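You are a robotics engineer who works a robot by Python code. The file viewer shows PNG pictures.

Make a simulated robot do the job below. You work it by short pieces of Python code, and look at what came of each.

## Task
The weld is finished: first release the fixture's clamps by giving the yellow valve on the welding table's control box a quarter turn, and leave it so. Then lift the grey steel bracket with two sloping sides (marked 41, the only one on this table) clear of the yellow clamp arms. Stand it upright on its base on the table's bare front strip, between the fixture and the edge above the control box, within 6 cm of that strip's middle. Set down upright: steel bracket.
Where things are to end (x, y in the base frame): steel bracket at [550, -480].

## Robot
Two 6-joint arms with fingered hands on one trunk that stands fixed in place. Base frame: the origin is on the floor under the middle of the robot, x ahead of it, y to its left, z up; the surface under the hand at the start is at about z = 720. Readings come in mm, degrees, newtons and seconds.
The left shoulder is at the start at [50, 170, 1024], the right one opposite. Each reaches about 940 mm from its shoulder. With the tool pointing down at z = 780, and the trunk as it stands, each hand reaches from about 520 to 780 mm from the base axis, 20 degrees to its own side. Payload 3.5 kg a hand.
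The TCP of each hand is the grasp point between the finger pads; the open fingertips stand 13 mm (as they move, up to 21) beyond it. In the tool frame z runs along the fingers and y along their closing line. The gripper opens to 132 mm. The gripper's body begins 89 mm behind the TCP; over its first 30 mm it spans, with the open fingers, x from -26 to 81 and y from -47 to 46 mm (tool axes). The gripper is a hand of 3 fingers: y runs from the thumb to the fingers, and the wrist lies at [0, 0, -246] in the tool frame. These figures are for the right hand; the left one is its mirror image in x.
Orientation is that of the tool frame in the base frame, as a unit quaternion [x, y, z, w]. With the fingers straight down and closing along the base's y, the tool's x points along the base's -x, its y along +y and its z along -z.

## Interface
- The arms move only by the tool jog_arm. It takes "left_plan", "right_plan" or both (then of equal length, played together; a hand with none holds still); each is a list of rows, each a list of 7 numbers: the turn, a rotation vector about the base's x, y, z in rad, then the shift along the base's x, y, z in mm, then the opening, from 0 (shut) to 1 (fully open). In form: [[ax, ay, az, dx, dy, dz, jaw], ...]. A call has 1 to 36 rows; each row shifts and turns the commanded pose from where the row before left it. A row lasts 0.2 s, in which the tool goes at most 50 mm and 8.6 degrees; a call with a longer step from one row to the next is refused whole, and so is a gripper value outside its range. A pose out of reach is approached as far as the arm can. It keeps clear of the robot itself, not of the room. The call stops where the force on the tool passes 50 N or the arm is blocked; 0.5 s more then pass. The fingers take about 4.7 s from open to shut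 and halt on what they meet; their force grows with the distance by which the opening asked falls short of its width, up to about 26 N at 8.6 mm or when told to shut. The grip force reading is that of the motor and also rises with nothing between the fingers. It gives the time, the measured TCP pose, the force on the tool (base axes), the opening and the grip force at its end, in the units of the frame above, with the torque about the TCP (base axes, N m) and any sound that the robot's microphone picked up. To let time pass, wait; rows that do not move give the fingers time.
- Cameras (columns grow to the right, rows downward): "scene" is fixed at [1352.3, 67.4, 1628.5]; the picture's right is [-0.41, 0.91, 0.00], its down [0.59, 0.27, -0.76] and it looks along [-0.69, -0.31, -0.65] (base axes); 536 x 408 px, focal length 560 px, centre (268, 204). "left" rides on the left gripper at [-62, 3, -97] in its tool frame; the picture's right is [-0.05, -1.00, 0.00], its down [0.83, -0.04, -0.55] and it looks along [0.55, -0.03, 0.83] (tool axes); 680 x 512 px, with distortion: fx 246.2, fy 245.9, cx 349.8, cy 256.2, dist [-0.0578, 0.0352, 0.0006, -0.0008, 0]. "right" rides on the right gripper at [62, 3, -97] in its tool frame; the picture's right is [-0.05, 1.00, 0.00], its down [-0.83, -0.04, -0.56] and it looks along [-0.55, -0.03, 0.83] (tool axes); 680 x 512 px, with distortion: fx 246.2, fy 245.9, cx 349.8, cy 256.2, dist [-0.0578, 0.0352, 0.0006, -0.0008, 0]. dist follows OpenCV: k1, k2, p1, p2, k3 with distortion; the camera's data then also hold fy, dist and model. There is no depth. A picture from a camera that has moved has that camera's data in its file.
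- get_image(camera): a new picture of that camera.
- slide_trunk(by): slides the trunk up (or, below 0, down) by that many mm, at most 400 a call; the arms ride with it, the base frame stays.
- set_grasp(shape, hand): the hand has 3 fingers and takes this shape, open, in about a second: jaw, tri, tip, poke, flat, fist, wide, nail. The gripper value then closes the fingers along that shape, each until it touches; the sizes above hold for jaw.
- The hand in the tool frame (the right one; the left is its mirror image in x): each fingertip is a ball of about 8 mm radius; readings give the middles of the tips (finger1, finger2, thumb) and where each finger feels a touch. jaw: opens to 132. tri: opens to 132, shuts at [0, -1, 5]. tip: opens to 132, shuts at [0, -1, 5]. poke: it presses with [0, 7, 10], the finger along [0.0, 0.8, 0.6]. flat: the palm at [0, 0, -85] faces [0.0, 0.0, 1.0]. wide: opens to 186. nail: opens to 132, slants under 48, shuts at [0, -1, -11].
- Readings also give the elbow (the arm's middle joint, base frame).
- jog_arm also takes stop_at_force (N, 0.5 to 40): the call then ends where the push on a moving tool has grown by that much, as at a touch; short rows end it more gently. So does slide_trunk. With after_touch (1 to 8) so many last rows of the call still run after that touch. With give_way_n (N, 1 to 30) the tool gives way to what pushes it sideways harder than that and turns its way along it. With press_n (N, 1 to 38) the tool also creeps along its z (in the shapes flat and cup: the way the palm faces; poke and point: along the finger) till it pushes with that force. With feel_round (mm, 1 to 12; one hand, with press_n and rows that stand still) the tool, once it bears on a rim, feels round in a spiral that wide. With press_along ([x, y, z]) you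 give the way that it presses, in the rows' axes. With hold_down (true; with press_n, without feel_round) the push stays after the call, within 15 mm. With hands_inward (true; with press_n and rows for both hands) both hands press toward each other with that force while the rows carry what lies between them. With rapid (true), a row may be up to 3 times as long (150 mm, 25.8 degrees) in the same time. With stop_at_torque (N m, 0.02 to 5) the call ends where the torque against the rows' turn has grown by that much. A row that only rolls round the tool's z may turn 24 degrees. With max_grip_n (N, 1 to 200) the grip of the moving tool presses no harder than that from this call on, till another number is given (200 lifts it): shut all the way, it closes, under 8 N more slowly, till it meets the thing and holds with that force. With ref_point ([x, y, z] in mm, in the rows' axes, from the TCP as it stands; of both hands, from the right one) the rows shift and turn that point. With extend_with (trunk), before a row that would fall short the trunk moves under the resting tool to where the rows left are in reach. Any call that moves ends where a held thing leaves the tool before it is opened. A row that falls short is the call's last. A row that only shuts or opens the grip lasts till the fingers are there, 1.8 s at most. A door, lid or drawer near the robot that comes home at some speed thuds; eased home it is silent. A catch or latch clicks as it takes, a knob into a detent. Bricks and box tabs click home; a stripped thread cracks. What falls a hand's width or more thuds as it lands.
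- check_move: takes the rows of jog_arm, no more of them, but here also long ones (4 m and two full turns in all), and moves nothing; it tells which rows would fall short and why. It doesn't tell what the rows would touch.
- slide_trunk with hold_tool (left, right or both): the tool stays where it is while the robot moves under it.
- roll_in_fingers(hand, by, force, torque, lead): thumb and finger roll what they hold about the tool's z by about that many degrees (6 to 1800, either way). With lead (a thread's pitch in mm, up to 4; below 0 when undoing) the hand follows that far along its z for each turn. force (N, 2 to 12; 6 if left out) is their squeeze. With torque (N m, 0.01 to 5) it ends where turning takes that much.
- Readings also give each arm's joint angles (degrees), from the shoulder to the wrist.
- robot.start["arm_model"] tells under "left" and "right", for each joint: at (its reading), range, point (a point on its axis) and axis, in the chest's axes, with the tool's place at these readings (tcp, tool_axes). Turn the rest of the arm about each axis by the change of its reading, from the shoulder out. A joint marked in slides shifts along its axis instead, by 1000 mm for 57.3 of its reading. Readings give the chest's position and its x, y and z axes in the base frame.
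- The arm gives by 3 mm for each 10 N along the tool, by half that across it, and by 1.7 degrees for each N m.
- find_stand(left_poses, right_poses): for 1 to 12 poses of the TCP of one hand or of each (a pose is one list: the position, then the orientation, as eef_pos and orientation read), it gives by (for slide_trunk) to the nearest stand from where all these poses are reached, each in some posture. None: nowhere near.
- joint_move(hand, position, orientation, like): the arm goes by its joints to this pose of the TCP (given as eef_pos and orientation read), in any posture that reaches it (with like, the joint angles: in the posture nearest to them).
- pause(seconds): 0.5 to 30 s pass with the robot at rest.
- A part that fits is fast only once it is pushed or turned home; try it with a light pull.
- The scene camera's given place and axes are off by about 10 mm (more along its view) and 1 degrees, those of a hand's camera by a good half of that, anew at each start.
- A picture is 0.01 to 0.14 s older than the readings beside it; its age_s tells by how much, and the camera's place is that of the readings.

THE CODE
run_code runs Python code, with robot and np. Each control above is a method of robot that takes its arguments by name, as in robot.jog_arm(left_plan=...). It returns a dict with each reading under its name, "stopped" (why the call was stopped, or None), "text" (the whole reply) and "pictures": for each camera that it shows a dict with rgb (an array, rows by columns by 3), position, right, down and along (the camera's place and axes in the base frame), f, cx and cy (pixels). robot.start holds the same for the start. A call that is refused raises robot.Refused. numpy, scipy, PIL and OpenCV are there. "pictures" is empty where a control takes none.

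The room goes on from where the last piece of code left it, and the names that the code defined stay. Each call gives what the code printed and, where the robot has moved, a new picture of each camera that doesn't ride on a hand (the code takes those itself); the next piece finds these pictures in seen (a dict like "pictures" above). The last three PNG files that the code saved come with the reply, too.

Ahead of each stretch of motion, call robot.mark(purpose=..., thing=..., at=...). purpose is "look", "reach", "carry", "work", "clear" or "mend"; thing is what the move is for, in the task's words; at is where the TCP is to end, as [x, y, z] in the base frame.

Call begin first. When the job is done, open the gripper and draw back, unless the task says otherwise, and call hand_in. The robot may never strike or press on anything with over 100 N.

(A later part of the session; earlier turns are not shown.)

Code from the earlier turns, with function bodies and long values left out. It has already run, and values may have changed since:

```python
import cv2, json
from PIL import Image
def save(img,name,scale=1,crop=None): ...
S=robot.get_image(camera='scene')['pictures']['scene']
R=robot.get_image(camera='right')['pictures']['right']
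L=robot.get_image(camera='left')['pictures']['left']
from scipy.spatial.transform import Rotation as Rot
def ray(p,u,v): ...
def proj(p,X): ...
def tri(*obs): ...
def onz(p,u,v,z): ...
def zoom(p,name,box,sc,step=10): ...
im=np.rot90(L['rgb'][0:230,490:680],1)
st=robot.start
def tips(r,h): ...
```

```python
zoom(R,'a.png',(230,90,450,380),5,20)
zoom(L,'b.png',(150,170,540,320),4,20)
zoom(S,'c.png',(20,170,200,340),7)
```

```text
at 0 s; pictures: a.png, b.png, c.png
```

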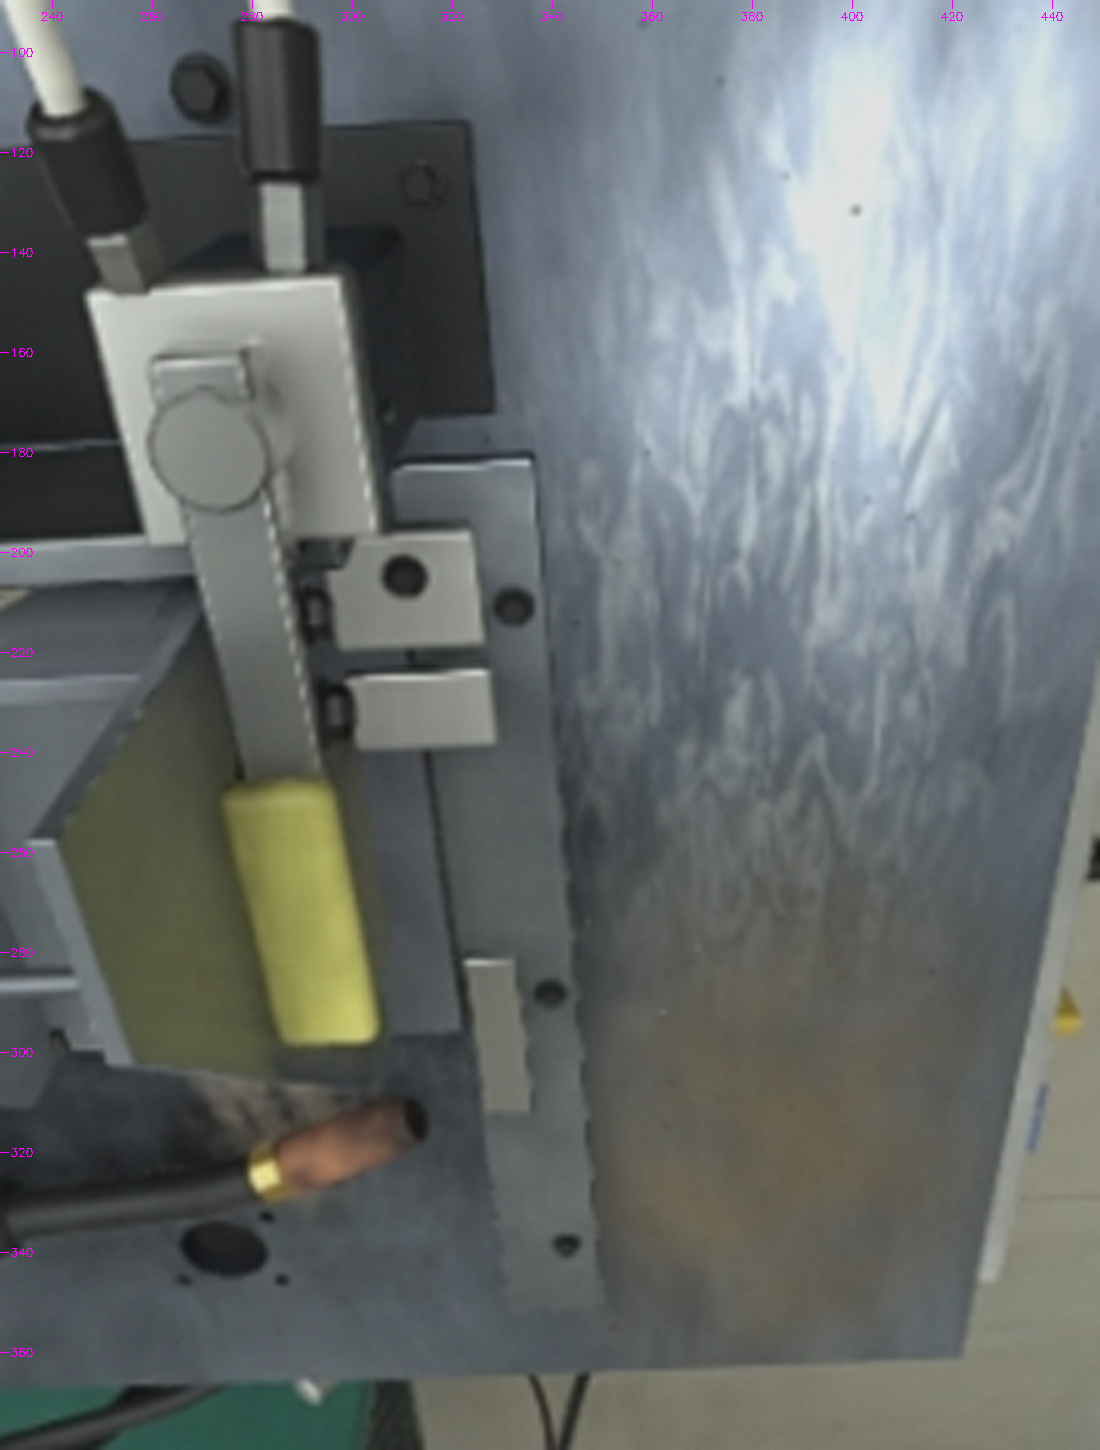

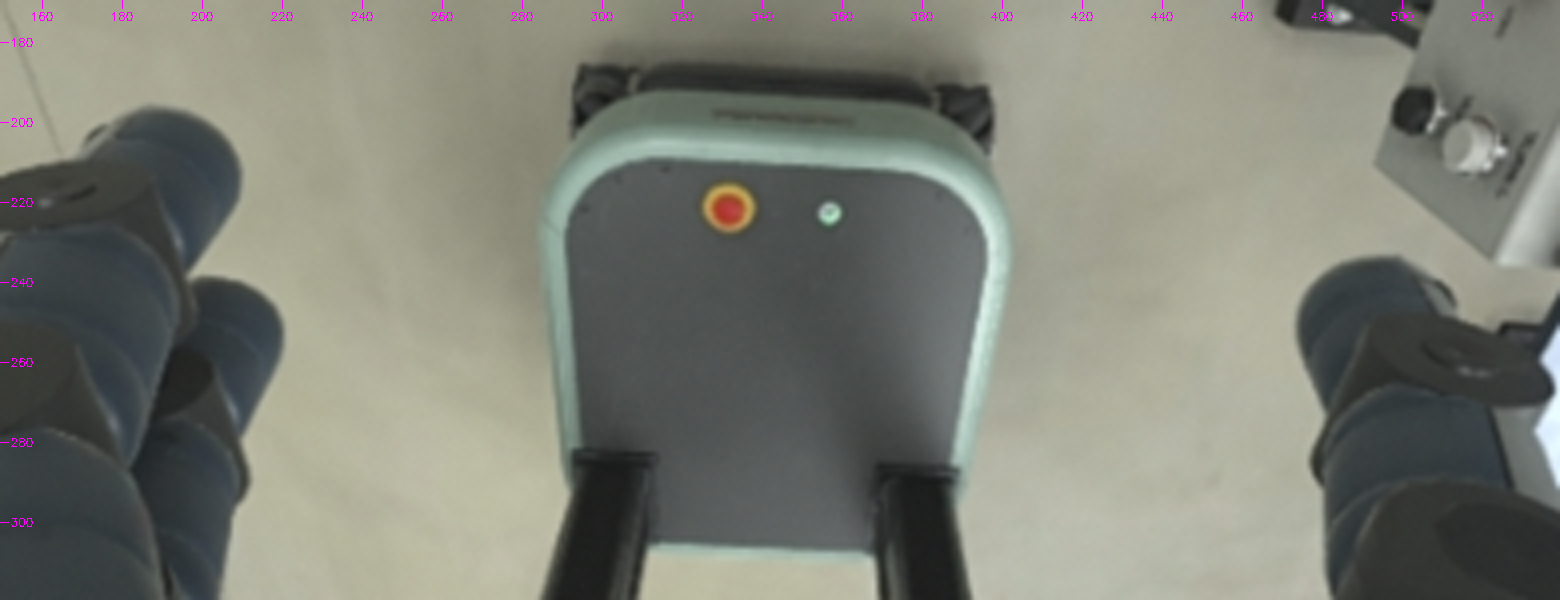

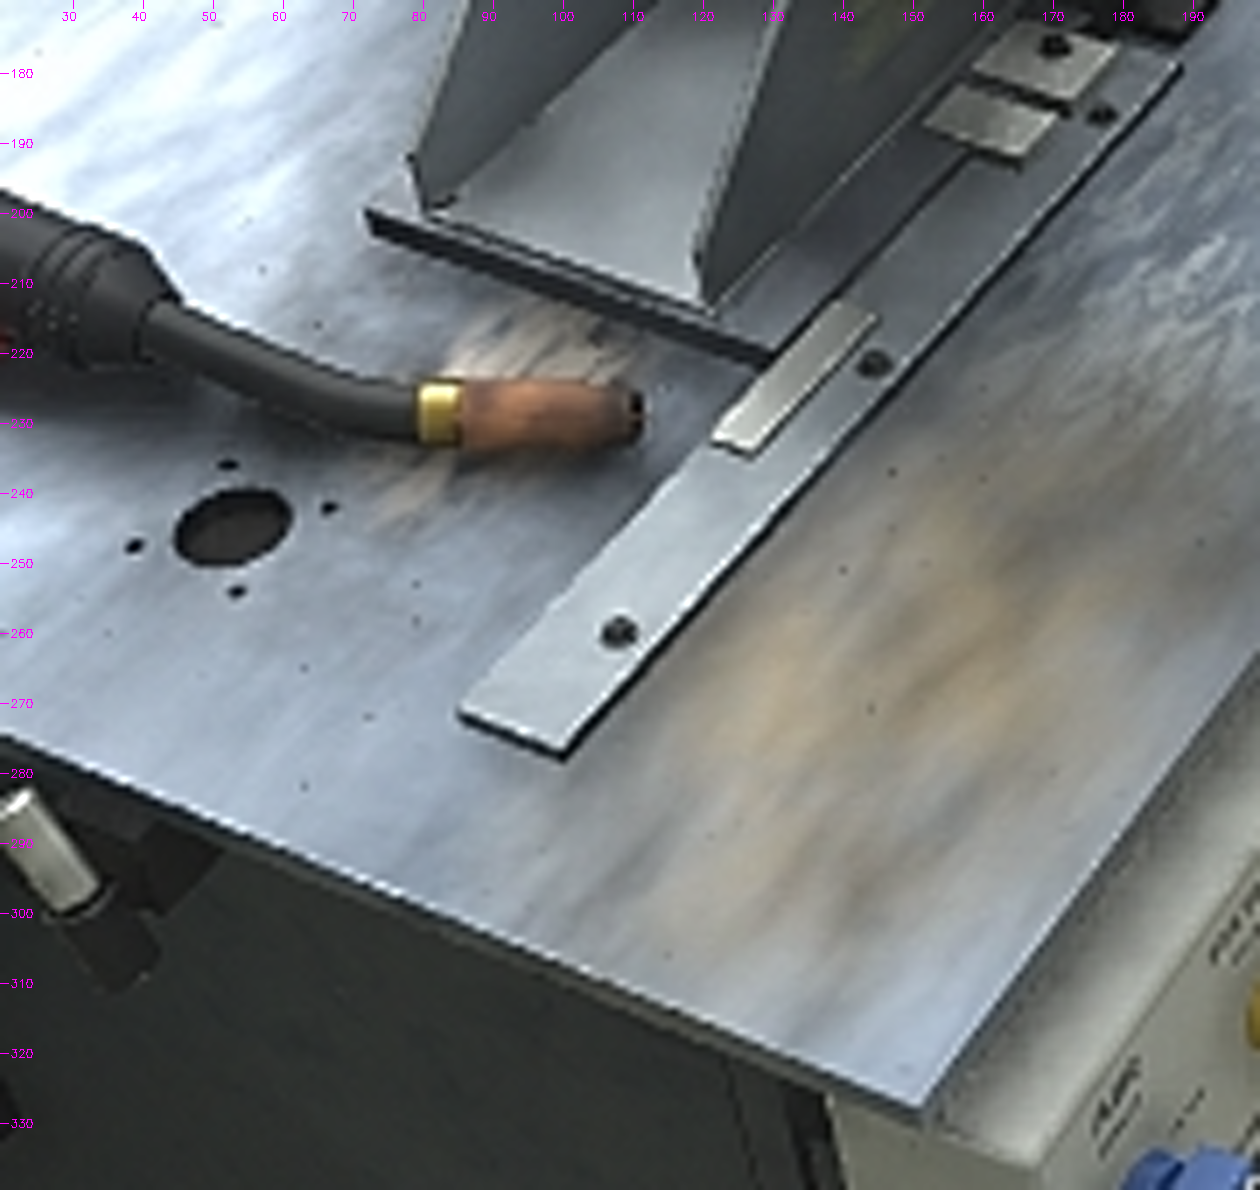

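```python
from scipy.optimize import least_squares
S['cam']='scene';L['cam']='left';R['cam']='right'
CAL={k:np.zeros(6) for k in('scene','left','right')}
def cor(p,c=None):
    c=CAL[p['cam']] if c is None else c
    M=np.c_[p['right'],p['down'],p['along']]
    M2=M@Rot.from_rotvec(np.radians(c[:3])).as_matrix()
    q=dict(p);q['position']=p['position']+M@c[3:];q['right'],q['down'],q['along']=M2.T
    return q
def fproj(p,X):
    d=np.array(X,float)-p['position']
    z=d@p['along'];x=d@p['right']/z;y=d@p['down']/z
    if 'dist' in p:
        k1,k2,p1,p2,k3=p['dist'];r2=x*x+y*y;k=1+k1*r2+k2*r2*r2
        x,y=x*k+2*p1*x*y+p2*(r2+2*x*x),y*k+p1*(r2+2*y*y)+2*p2*x*y
        return np.array([p['cx']+p['f']*x,p['cy']+p['fy']*y])
    return np.array([p['cx']+p['f']*x,p['cy']+p['f']*y])
F={
'tc_near':[(S,269.3,168.7),(R,481,46.5)],
'tc_far':[(S,151,327.6),(R,422,360.8)],
'y_top':[(S,212.3,309.8),(L,578,45),(R,445.7,294.3)],
'y_bot':[(S,212.7,323.3),(L,555.5,51.5)],
'r_top':[(S,244.5,259.5),(L,525.5,161),(R,459.5,229)],
'k_top':[(S,229.5,283),(L,546.5,112.5),(R,452,264)],
'box_t':[(S,257,208.5),(L,523.7,235.3),(R,467,159.3)],
'box_b':[(S,257.5,248),(L,493,210.5)],
'box_tf':[(S,168,336),(R,428.7,345.7)],
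'estop':[(S,411.2,311.3),(L,331.7,221.8),(R,598,18.5)],
'green':[(S,379.7,302.4),(L,357,222.8),(R,549.2,27.2)],
'bolt1':[(S,177,186),(R,332.2,210.8),(L,660,225.7)],
'bolt2':[(S,144.3,221.5),(R,339.5,288.2)],
'bolt3':[(S,108,259.8),(R,342.8,338.5)],
'stripc':[(S,188,178.7),(R,336,181.3),(L,635.3,244.6)],
'platec':[(S,201,160.3),(R,323.2,113.7),(L,612,277.7)],
'blk':[(S,179,175.5),(R,323.5,195.7),(L,658.5,241.3)],
'hole':[(S,52.8,244.9),(R,274.4,339.2)],
'h1':[(S,66.7,242.1),(R,283,332.8)],
'h2':[(S,53.4,254.1),(R,286,345.5)],
'h3':[(S,38.8,247.5),(R,266.3,345.5)],
'spot':[(R,400.7,131.5),(L,571,264.3)],
'bt_near':[(S,157.5,112.8),(R,238,257.5)],
'bt_far':[(S,117.2,101.6),(R,87.3,264.3)],
'bt_near2':[(S,147,121.8),(R,253.5,302)],
'bt_far2':[(S,106,110.7),(R,122.5,307)],
'pivot':[(S,175.7,128.7),(R,271,179.2)],
}
tl=tips(st,'left');tr=tips(st,'right')
KN=[(S,tl[0],456,192,1.5),(S,tl[2],371.5,165,1.5),(S,tr[2],165,91.5,1.5),(S,tr[1],218,107.5,2),(S,tr[0],223,102.5,2)]
def bundle(F,KN,extra=None,verbose=True):
    names=list(F);cams=list(CAL)
    x0=np.r_[np.concatenate([CAL[c] for c in cams]),np.concatenate([tri(*[(cor(o[0]),o[1],o[2]) for o in F[n]])[0] for n in names])]
    def res(x):
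        C={c:x[6*i:6*i+6] for i,c in enumerate(cams)};P=dict(zip(names,x[18:].reshape(-1,3)))
        cache={}
        def g(p):
            if id(p) not in cache: cache[id(p)]=cor(p,C[p['cam']])
            return cache[id(p)]
        r=[]
        for n in names:
            for p,u,v in F[n]: r+=list((fproj(g(p),P[n])-[u,v])/0.6)
        for p,X,u,v,s in KN: r+=list((fproj(g(p),X)-[u,v])/s)
        r+=list(C['scene']/[.8,.8,.8,8,8,14])+list(C['left']/[.5,.5,.5,4,4,5])+list(C['right']/[.5,.5,.5,4,4,5])
        zs=np.array([P[n][2] for n in('tc_near','tc_far','hole','h1','h2','h3','spot')])
        r+=list((zs-zs.mean())/0.5)+[(zs.mean()-720)/5]
        r+=[(P['y_top'][2]-P['r_top'][2])/1,(P['box_t'][2]-P['box_tf'][2])/1]
        if extra: r+=extra(P)
        return np.array(r)
    s=least_squares(res,x0,loss='soft_l1')
    for i,c in enumerate(cams): CAL[c]=s.x[6*i:6*i+6]
    P=dict(zip(names,s.x[18:].reshape(-1,3)))
    if verbose:
        print({c:CAL[c].round(2) for c in cams})
        for n in names: print(n,P[n].round(1),[float(np.linalg.norm(fproj(cor(p),P[n])-[u,v]).round(1)) for p,u,v in F[n]])
        print([ (fproj(cor(p),X)-[u,v]).round(1) for p,X,u,v,s in KN])
    return P
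P=bundle(F,KN)
for h,Pp in (('left',L),('right',R)):
    for t in tips(st,h): print(h,proj(cor(Pp),t).round(1))
```

```text
{'scene': array([-0.82,  0.53, -0.6 ,  3.02,  7.46, -8.07]), 'left': array([-0.16, -0.07, -0.24,  0.32,  1.31, -1.95]), 'right': array([ 0.29,  0.5 ,  0.01,  3.49, -0.72, -8.54])}
tc_near [ 275.4 -398.6  717.6] [0.5, 0.2]
tc_far [ 841.  -397.9  717.7] [0.1, 0.1]
y_top [ 702.5 -341.3  642.4] [0.3, 0.2, 0.2]
y_bot [ 702.8 -343.   594.6] [0.1, 0.1]
r_top [ 536.9 -342.9  642.3] [0.4, 0.3, 0.2]
k_top [ 617.9 -342.4  642.4] [0.2, 0.2, 0.2]
box_t [ 399.1 -374.8  685.7] [0.7, 0.3, 0.4]
box_b [ 398.4 -375.4  548.7] [2.4, 0.9]
box_tf [ 826.6 -373.7  685.8] [0.8, 0.9]
estop [199.8  50.2 263.9] [0.2, 0.7, 0.1]
green [200.2 -47.5 257. ] [0.0, 0.1, 0.0]
bolt1 [ 452.4 -573.7  726.9] [0.1, 0.1, 0.1]
bolt2 [ 597.9 -573.9  727.3] [0.1, 0.1]
bolt3 [ 734.5 -576.7  727.6] [0.0, 0.0]
stripc [ 411.2 -565.4  724.5] [0.3, 0.1, 0.2]
platec [ 330.  -574.   726.7] [0.5, 0.2, 0.4]
blk [ 425.7 -582.5  736.6] [0.7, 0.4, 0.4]
hole [ 742.3 -724.1  717.7] [0.0, 0.0]
h1 [ 722.3 -701.4  717.7] [0.1, 0.0]
h2 [ 764.6 -703.5  717.7] [0.0, 0.0]
h3 [ 762.4 -746.7  717.7] [0.1, 0.1]
spot [ 354.1 -480.1  717.8] [0.1, 0.3]
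bt_near [ 412.2 -632.2  903.2] [0.4, 0.1]
bt_far [ 411.9 -749.3  903.5] [0.3, 0.1]
bt_near2 [ 457.3 -632.2  904.1] [0.3, 0.1]
bt_far2 [ 457.8 -749.   903.6] [0.1, 0.0]
pivot [ 372.4 -614.7  839.9] [0.4, 0.1]
[array([ 0.3, -0. ]), array([ 1.1, -0.5]), array([-0.1, -0.4]), array([-0. ,  0.5]), array([-0.2,  0.8])]
left [188.9 216.7]
left [201.5 259. ]
left [493.8 254.8]
right [489.2 222.6]
right [478.1 261.4]
right [201.8 257.8]
at 0 s; pictures: none, as the robot has not moved
```

```python
def onp(p,u,v,ax,val):
    o,d=ray(cor(p),u,v);return (o+d*(val-o[ax])/d[ax]).round(1)
print('rod far',onp(S,103.8,137,1,-747),'rod R',onp(R,240,286,1,-660),onp(R,215,287,1,-690))
print('toe near top',onp(S,119,205.5,1,-632),'toe near bot',onp(S,121,213.8,1,-630),'toe far',onp(S,78.3,191.7,1,-749),onp(S,80.3,200,1,-751))
print('back top',onp(S,121.3,123.2,1,-747),onp(R,147,231.5,1,-747))
print('fixture plate',onp(S,71.7,199.3,2,727),onp(S,130,220,2,727),onp(R,321.3,295.5,2,727))
print('clamp pad tip',tri((cor(S),147,159),(cor(R),305,297.5)),tri((cor(S),139.5,157),(cor(R),285.5,298)))
print('hub', onp(L,583,47,1,-370), onp(S,201,312.7,1,-372))
print('paddle top edges', onp(L,580,39.5,2,642.4),onp(L,577,49.7,2,642.4),onp(L,593,39.5,2,642.4),onp(L,589,49,2,642.4))
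print('shelf corner',onp(S,328,97,2,830))
AM=st['arm_model']
def fk(h,q,chest):
    m=AM[h];Rm=np.eye(3);t=np.zeros(3);pts=[]
    for i in range(7):
        a=np.array(m['axis'][i]);p=np.array(m['point'][i]);d=q[i]-m['at'][i]
        if np.linalg.norm(a)>0:
            if m['slides'][i]: t=t+Rm@a*d*1000/57.3
            else:
                r=Rot.from_rotvec(a/np.linalg.norm(a)*np.radians(d)).as_matrix();t=t+Rm@(p-r@p);Rm=Rm@r
        pts.append(Rm@p+t+chest)
    return Rm@np.array(m['tcp'])+t+chest,Rm@np.array(m['tool_axes']).T,pts
def ik(h,pos,Rm,q0,chest):
    def f(q):
        p,r,_=fk(h,q,chest);return np.r_[p-pos,300*Rot.from_matrix(r@Rm.T).as_rotvec(),1e-3*(q-q0)]
    return least_squares(f,np.array(q0,float)).x
def frame(x,z):
    x=np.array(x,float);z=np.array(z,float);return np.c_[x,np.cross(z,x),z]
from scipy.interpolate import CubicSpline
def rows_from(ps,Rs,js):
    out=[]
    for i in range(1,len(ps)):
        out.append([*Rot.from_matrix(Rs[i]@Rs[i-1].T).as_rotvec(),*(ps[i]-ps[i-1]),float(np.clip(js[i],0,1))])
    return [[float(v) for v in r] for r in out]
def ease(n):
    t=np.linspace(0,1,n+1);return 0.5*t+0.5*(3*t*t-2*t**3)
def bez(c,s):
    c=[np.array(x,float) for x in c]
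    while len(c)>1: c=[(1-s)*a+s*b for a,b in zip(c[:-1],c[1:])]
    return c[0]
def path(ctrl,R0,R1,j0,j1,n):
    s=ease(n);rv=Rot.from_matrix(R1@R0.T).as_rotvec()
    ps=[bez(ctrl,x) for x in s];Rs=[Rot.from_rotvec(rv*x).as_matrix()@R0 for x in s];js=np.linspace(j0,j1,n+1)
    return ps,Rs,js
p0=np.array(st['right_eef_pos']);R0=Rot.from_quat(st['right_orientation']).as_matrix();ch=np.array(st['chest position'])
for xz in (1,-1):
    Rv=frame([0,0,xz],[0,-1,0])
    ps,Rs,js=path([p0,[450,-420,975],[660,-400,860],[702,-290,848]],R0,Rv,1,0.36,20)
    q=np.array(st['right_joint angles'])
    for i,(p,r) in enumerate(zip(ps,Rs)):
        q=ik('right',p,r,q,ch)
        if i%4==0: print(p.round(),q.round(1),fk('right',q,ch)[2][5].round())
    print('turned',ik('right',ps[-1]+[0,-62,0],Rot.from_rotvec([0,-np.pi/2,0]).as_matrix()@Rv,q,ch).round(1))
    print(robot.check_move(right_plan=rows_from(ps,Rs,js))['text'])
```

```text
rod far [ 486.1 -747.   845.9] rod R [ 467.8 -660.   869. ] [ 472.4 -690.   863.5]
toe near top [ 607.1 -632.   762.9] toe near bot [ 608.5 -630.   738.8] toe far [ 606.9 -749.   762.8] [ 605.9 -751.   735.1]
back top [ 414.6 -747.   843.6] [ 414.7 -747.   844.1]
fixture plate [ 605.8 -779.1  727. ] [ 607.5 -607.5  727. ] [ 613.6 -607.6  727. ]
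clamp pad tip (array([ 512.1, -605.6,  841.4]), [0.5, 0.5]) (array([ 511.7, -628. ,  840.6]), [0.7, 0.7])
hub [ 705.  -370.   614.1] [ 701.6 -372.   615.6]
paddle top edges [ 708.2 -339.9  642.4] [ 697.6 -343.   642.4] [ 707.9 -358.3  642.4] [ 698.2 -359.9  642.4]
shelf corner [  43.6 -324.7  830. ]
[ 382. -551.  953.] [  48.9  109.1    0.     6.6    0.  -109.1 -138.9] [ 382. -551. 1199.]
[ 422. -498.  954.] [  34.1  108.7   -0.     6.   -15.7 -109.5 -139.8] [ 462. -450. 1192.]
[ 502. -440.  932.] [  15.2  101.    -0.     7.9  -37.  -108.5 -142. ] [ 579. -315. 1130.]
[ 600. -387.  892.] [   1.6   89.4   -0.    11.9  -57.8 -106.4 -148.1] [ 676. -189. 1017.]
[ 672. -335.  860.] [  -6.4   80.2   -0.    14.7  -75.6 -103.5 -157.2] [713. -96. 908.]
[ 702. -290.  848.] [ -11.    75.2   -0.    15.3  -87.1 -100.6 -164.9] [702. -44. 848.]
turned [ -5.7  75.   -0.   14.8 -88.5 -95.5 -74.9]
every row is in reach
right fingertips at the last pose, as now bent (base frame): [[627.0, -294.0, 860.0], [627.0, -294.0, 836.0], [776.0, -293.0, 848.0]]
[ 382. -551.  953.] [  48.9  109.1    0.     6.6    0.  -109.1 -138.9] [ 382. -551. 1199.]
[ 422. -498.  954.] [  40.1  111.2   -0.     2.6   -2.6  -96.6 -120.1] [ 381. -450. 1192.]
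[ 502. -440.  932.] [ 21.  104.8  -0.   -0.2 -22.  -75.5 -84. ] [ 426. -315. 1130.]
[ 600. -387.  892.] [  2.2  89.2  -0.    3.1 -57.5 -69.6 -32.8] [ 523. -189. 1017.]
[ 672. -335.  860.] [ -7.3  78.9  -0.   10.2 -79.2 -85.5   0.8] [632. -96. 908.]
[ 702. -290.  848.] [ -11.    75.2   -0.    15.3  -87.1 -100.6   15.1] [702. -44. 848.]
turned [ -5.7  75.   -0.   14.8 -88.5 -95.5 105.1]
right hand would fall short: row 8, 9 (row 8: joint 3 at its end (1 is at the shoulder); short by 27.0 mm and 7.0 degrees; another posture of the arm reaches the last pose; with extend_with the robot looks for a place from which the rows are in reach)
right fingertips at the last pose, as now bent (base frame): [[775.0, -294.0, 836.0], [775.0, -294.0, 860.0], [626.0, -293.0, 848.0]]
at 0 s; pictures: scene
```

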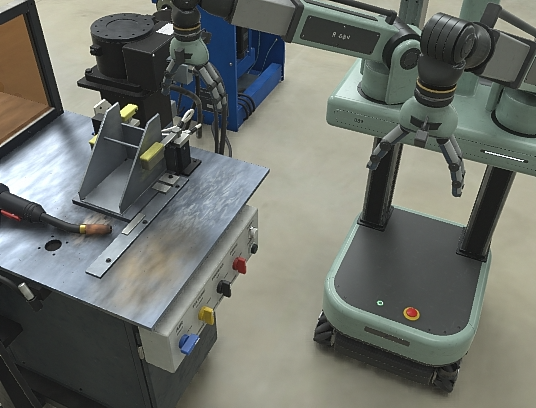

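```python
Rv=frame([0,0,1],[0,-1,0])
def segd(p,a,b):
    t=np.clip((p-a)@(b-a)/((b-a)@(b-a)),0,1);return np.linalg.norm(p-a-t*(b-a))
def report(ps,Rs,q,ch,ltips,every=2):
    for i,(p,r) in enumerate(zip(ps,Rs)):
        q=ik('right',p,r,q,ch);pts=fk('right',q,ch)[2]
        if i%every==0 or i==len(ps)-1: print(i,p.round(),q.round(0),pts[5].round(),round(min(segd(t,pts[1],pts[5]) for t in ltips)))
    return q
n=22;s=ease(n);rv=Rot.from_matrix(Rv@R0.T).as_rotvec()
ps=[bez([p0,[500,-490,965],[690,-520,815],[702.5,-300,848]],x) for x in s]
Rs=[Rot.from_rotvec(rv*x).as_matrix()@R0 for x in s];js=np.linspace(1,0.28,n+1)
report(ps,Rs,np.array(st['right_joint angles']),ch,tl)
rows1=rows_from(ps,Rs,js)
print(np.degrees(np.linalg.norm(np.array(rows1)[:,:3],axis=1)).max(),np.linalg.norm(np.array(rows1)[:,3:6],axis=1).max())
print(robot.check_move(right_plan=rows1)['text'])
```

```text
0 [ 382. -551.  953.] [  49.  109.    0.    7.    0. -109. -139.] [ 382. -551. 1199.] 453
2 [ 403. -541.  953.] [  44.  109.    0.    7.   -6. -109. -140.] [ 419. -524. 1199.] 430
4 [ 433. -530.  950.] [  37.  107.    0.    8.  -14. -108. -141.] [ 469. -488. 1190.] 396
6 [ 471. -519.  940.] [  30.  105.    0.    9.  -23. -106. -142.] [ 527. -445. 1168.] 349
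8 [ 514. -508.  924.] [  23.  101.    0.   10.  -33. -104. -144.] [ 586. -398. 1132.] 295
10 [ 560. -494.  903.] [  17.   96.    0.   11.  -43. -102. -146.] [ 641. -347. 1084.] 240
12 [ 603. -475.  882.] [  11.   90.    0.   13.  -53. -101. -148.] [ 684. -294. 1029.] 191
14 [ 640. -449.  863.] [   6.   86.    0.   14.  -62. -100. -151.] [ 713. -241.  973.] 155
16 [ 669. -415.  850.] [   1.   82.    0.   15.  -71.  -99. -154.] [ 725. -187.  924.] 134
18 [ 688. -376.  844.] [  -3.   79.    0.   15.  -78.  -99. -158.] [ 725. -136.  887.] 128
20 [ 699. -335.  844.] [  -7.   76.    0.   15.  -83.  -99. -162.] [715. -90. 862.] 131
22 [ 702. -300.  848.] [ -10.   75.    0.   15.  -87. -100. -165.] [702. -54. 848.] 138
6.80691209616829 26.185458517137235
every row is in reach
right fingertips at the last pose, as now bent (base frame): [[627.0, -304.0, 860.0], [627.0, -304.0, 836.0], [776.0, -303.0, 848.0]]
at 0 s; pictures: scene
```

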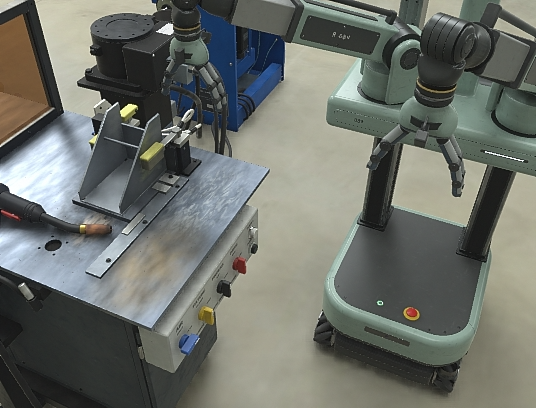

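```python
def show(r,h='right'):
    print({k:r[k] for k in r if k.startswith(h) or k in('stopped','time_s','chest position')})
    ex=[l for l in r['text'].split('\n') if not l.startswith(('left_','right_','chest','time_s','trunk'))]
    if ex: print(ex)
def pic(c):
    p=robot.get_image(camera=c)['pictures'][c];p['cam']=c;return p
robot.mark(purpose='reach',thing='yellow valve',at=[702.5,-300,618])
r=robot.jog_arm(right_plan=rows1);show(r)
R1=pic('right')
if r['stopped'] is None and abs(r['right_eef_pos'][1]+300)<5:
    r=robot.slide_trunk(by=float(618-r['right_eef_pos'][2]));show(r)
R2=pic('right');S2=pic('scene');L2=pic('left')
save(R1['rgb'],'a.png',2);save(R2['rgb'],'b.png',2);save(L2['rgb'],'c.png',2)
```

```text
{'stopped': None, 'time_s': 5.7, 'right_eef_pos': [700.7, -297.1, 848.9], 'right_orientation': [0.502, -0.5, 0.5, 0.498], 'right_wrist_force': [0.4, 0.0, -0.3], 'right_ft_torque': [-0.02, -0.02, 0.0], 'right_width': 36.7, 'right_grip_force': 0.1, 'right_shape': 'jaw', 'right_fingertips': [[12.3, 25.7, 4.3], [-11.9, 26.0, 5.7], [-0.1, -27.4, 3.9]], 'right_joint angles': [-10.3, 75.3, 0.0, 15.1, -87.2, -99.7, -165.1], 'right_elbow': [606.5, -66.0, 878.7], "right joints allow a turn about the tool's z of": [330.0, 0.0], 'chest position': [-0.0, -0.7, 1023.2]}
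["right joints allow a turn about the tool's z of: [330.0, 0.0]"]
{'stopped': None, 'time_s': 9.0, 'right_eef_pos': [700.6, -298.5, 618.4], 'right_orientation': [0.502, -0.5, 0.5, 0.498], 'right_wrist_force': [0.3, 0.1, 0.1], 'right_ft_torque': [-0.01, -0.01, -0.01], 'right_width': 36.7, 'right_grip_force': 0.2, 'right_shape': 'jaw', 'right_fingertips': [[12.3, 25.7, 4.3], [-11.9, 26.0, 5.7], [-0.1, -27.4, 3.9]], 'right_joint angles': [-10.2, 75.1, 0.0, 15.1, -87.2, -99.7, -164.9], 'right_elbow': [605.3, -69.2, 647.1], 'chest position': [-1.1, 0.2, 794.9]}
at 9 s; pictures: scene, a.png, b.png, c.png
```

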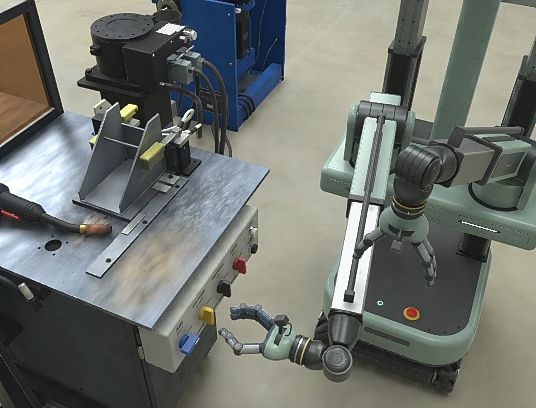

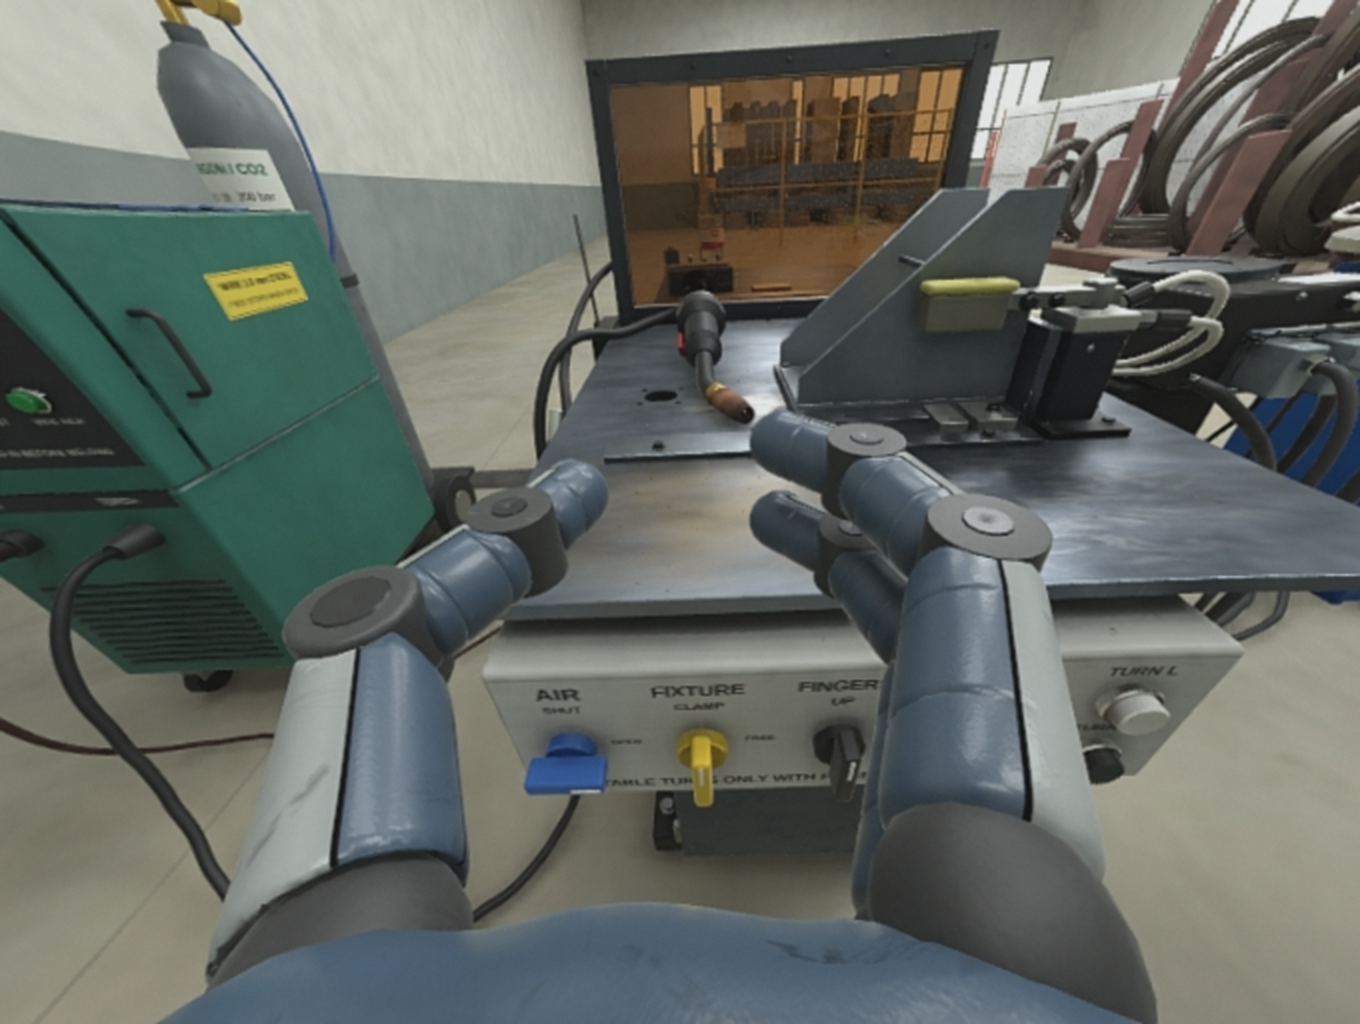

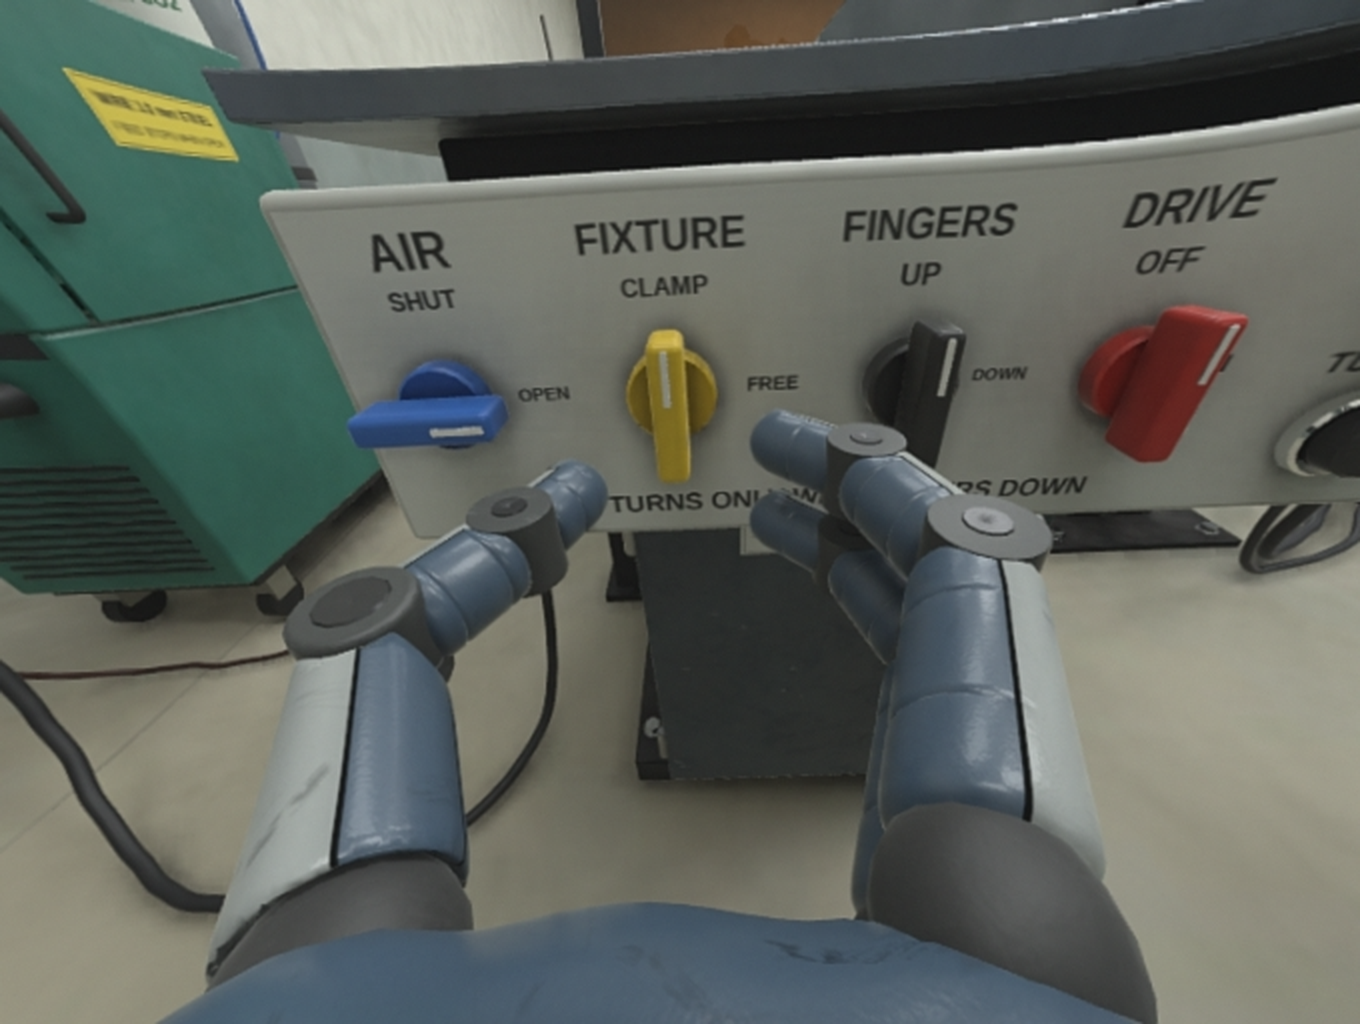

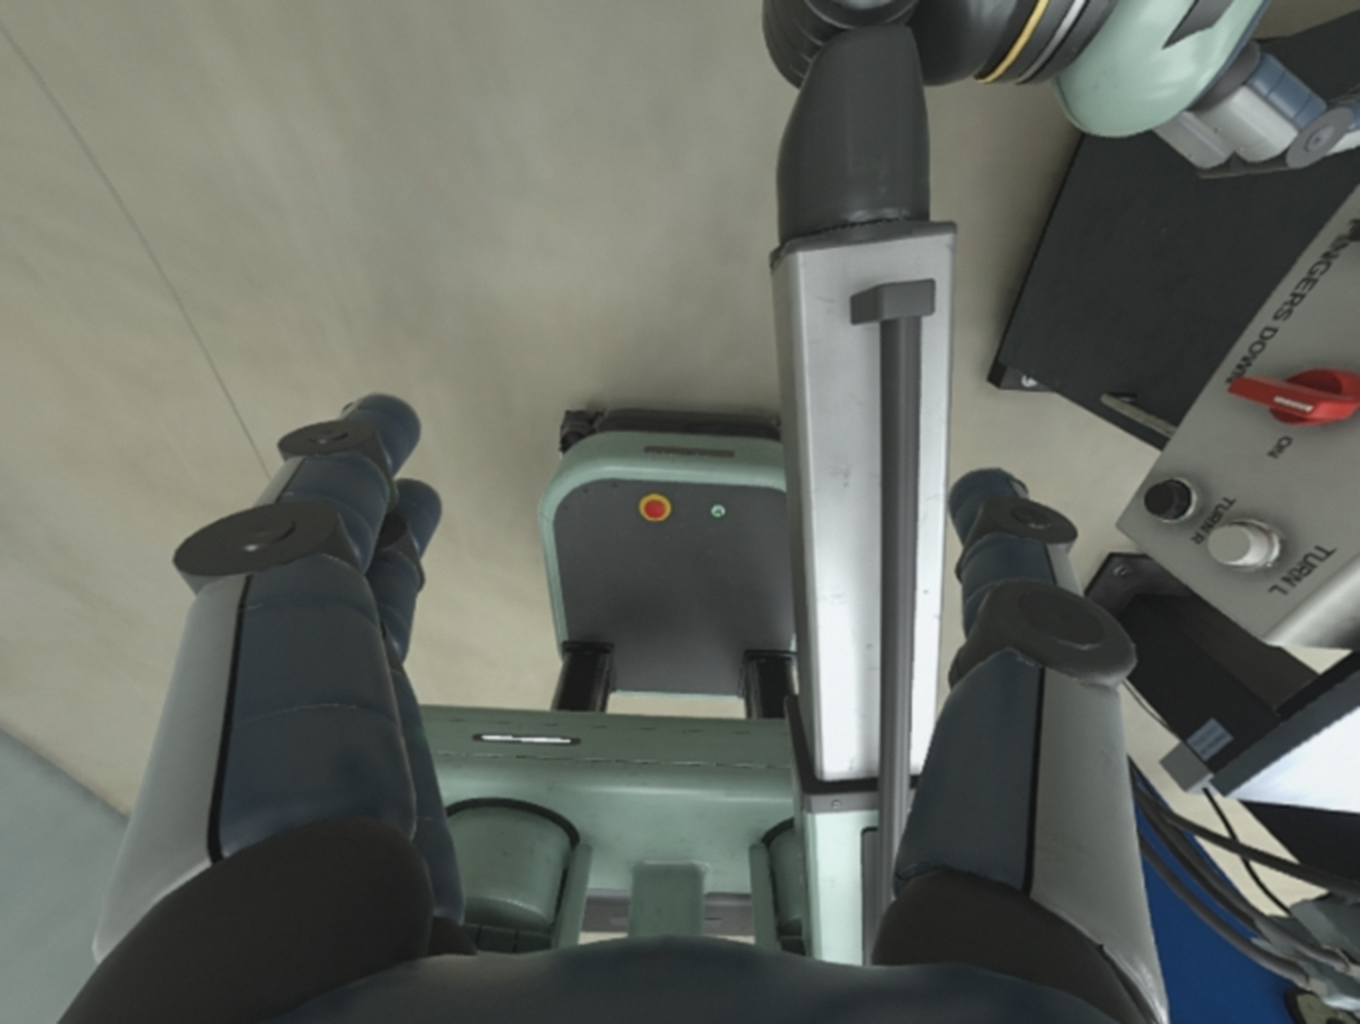

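```python
zoom(R2,'a.png',(260,130,430,290),7)
zoom(R1,'b.png',(230,320,450,420),6)
zoom(R1,'c.png',(370,80,630,240),6)
r_valve=r
```

```text
at 9 s; pictures: a.png, b.png, c.png
```

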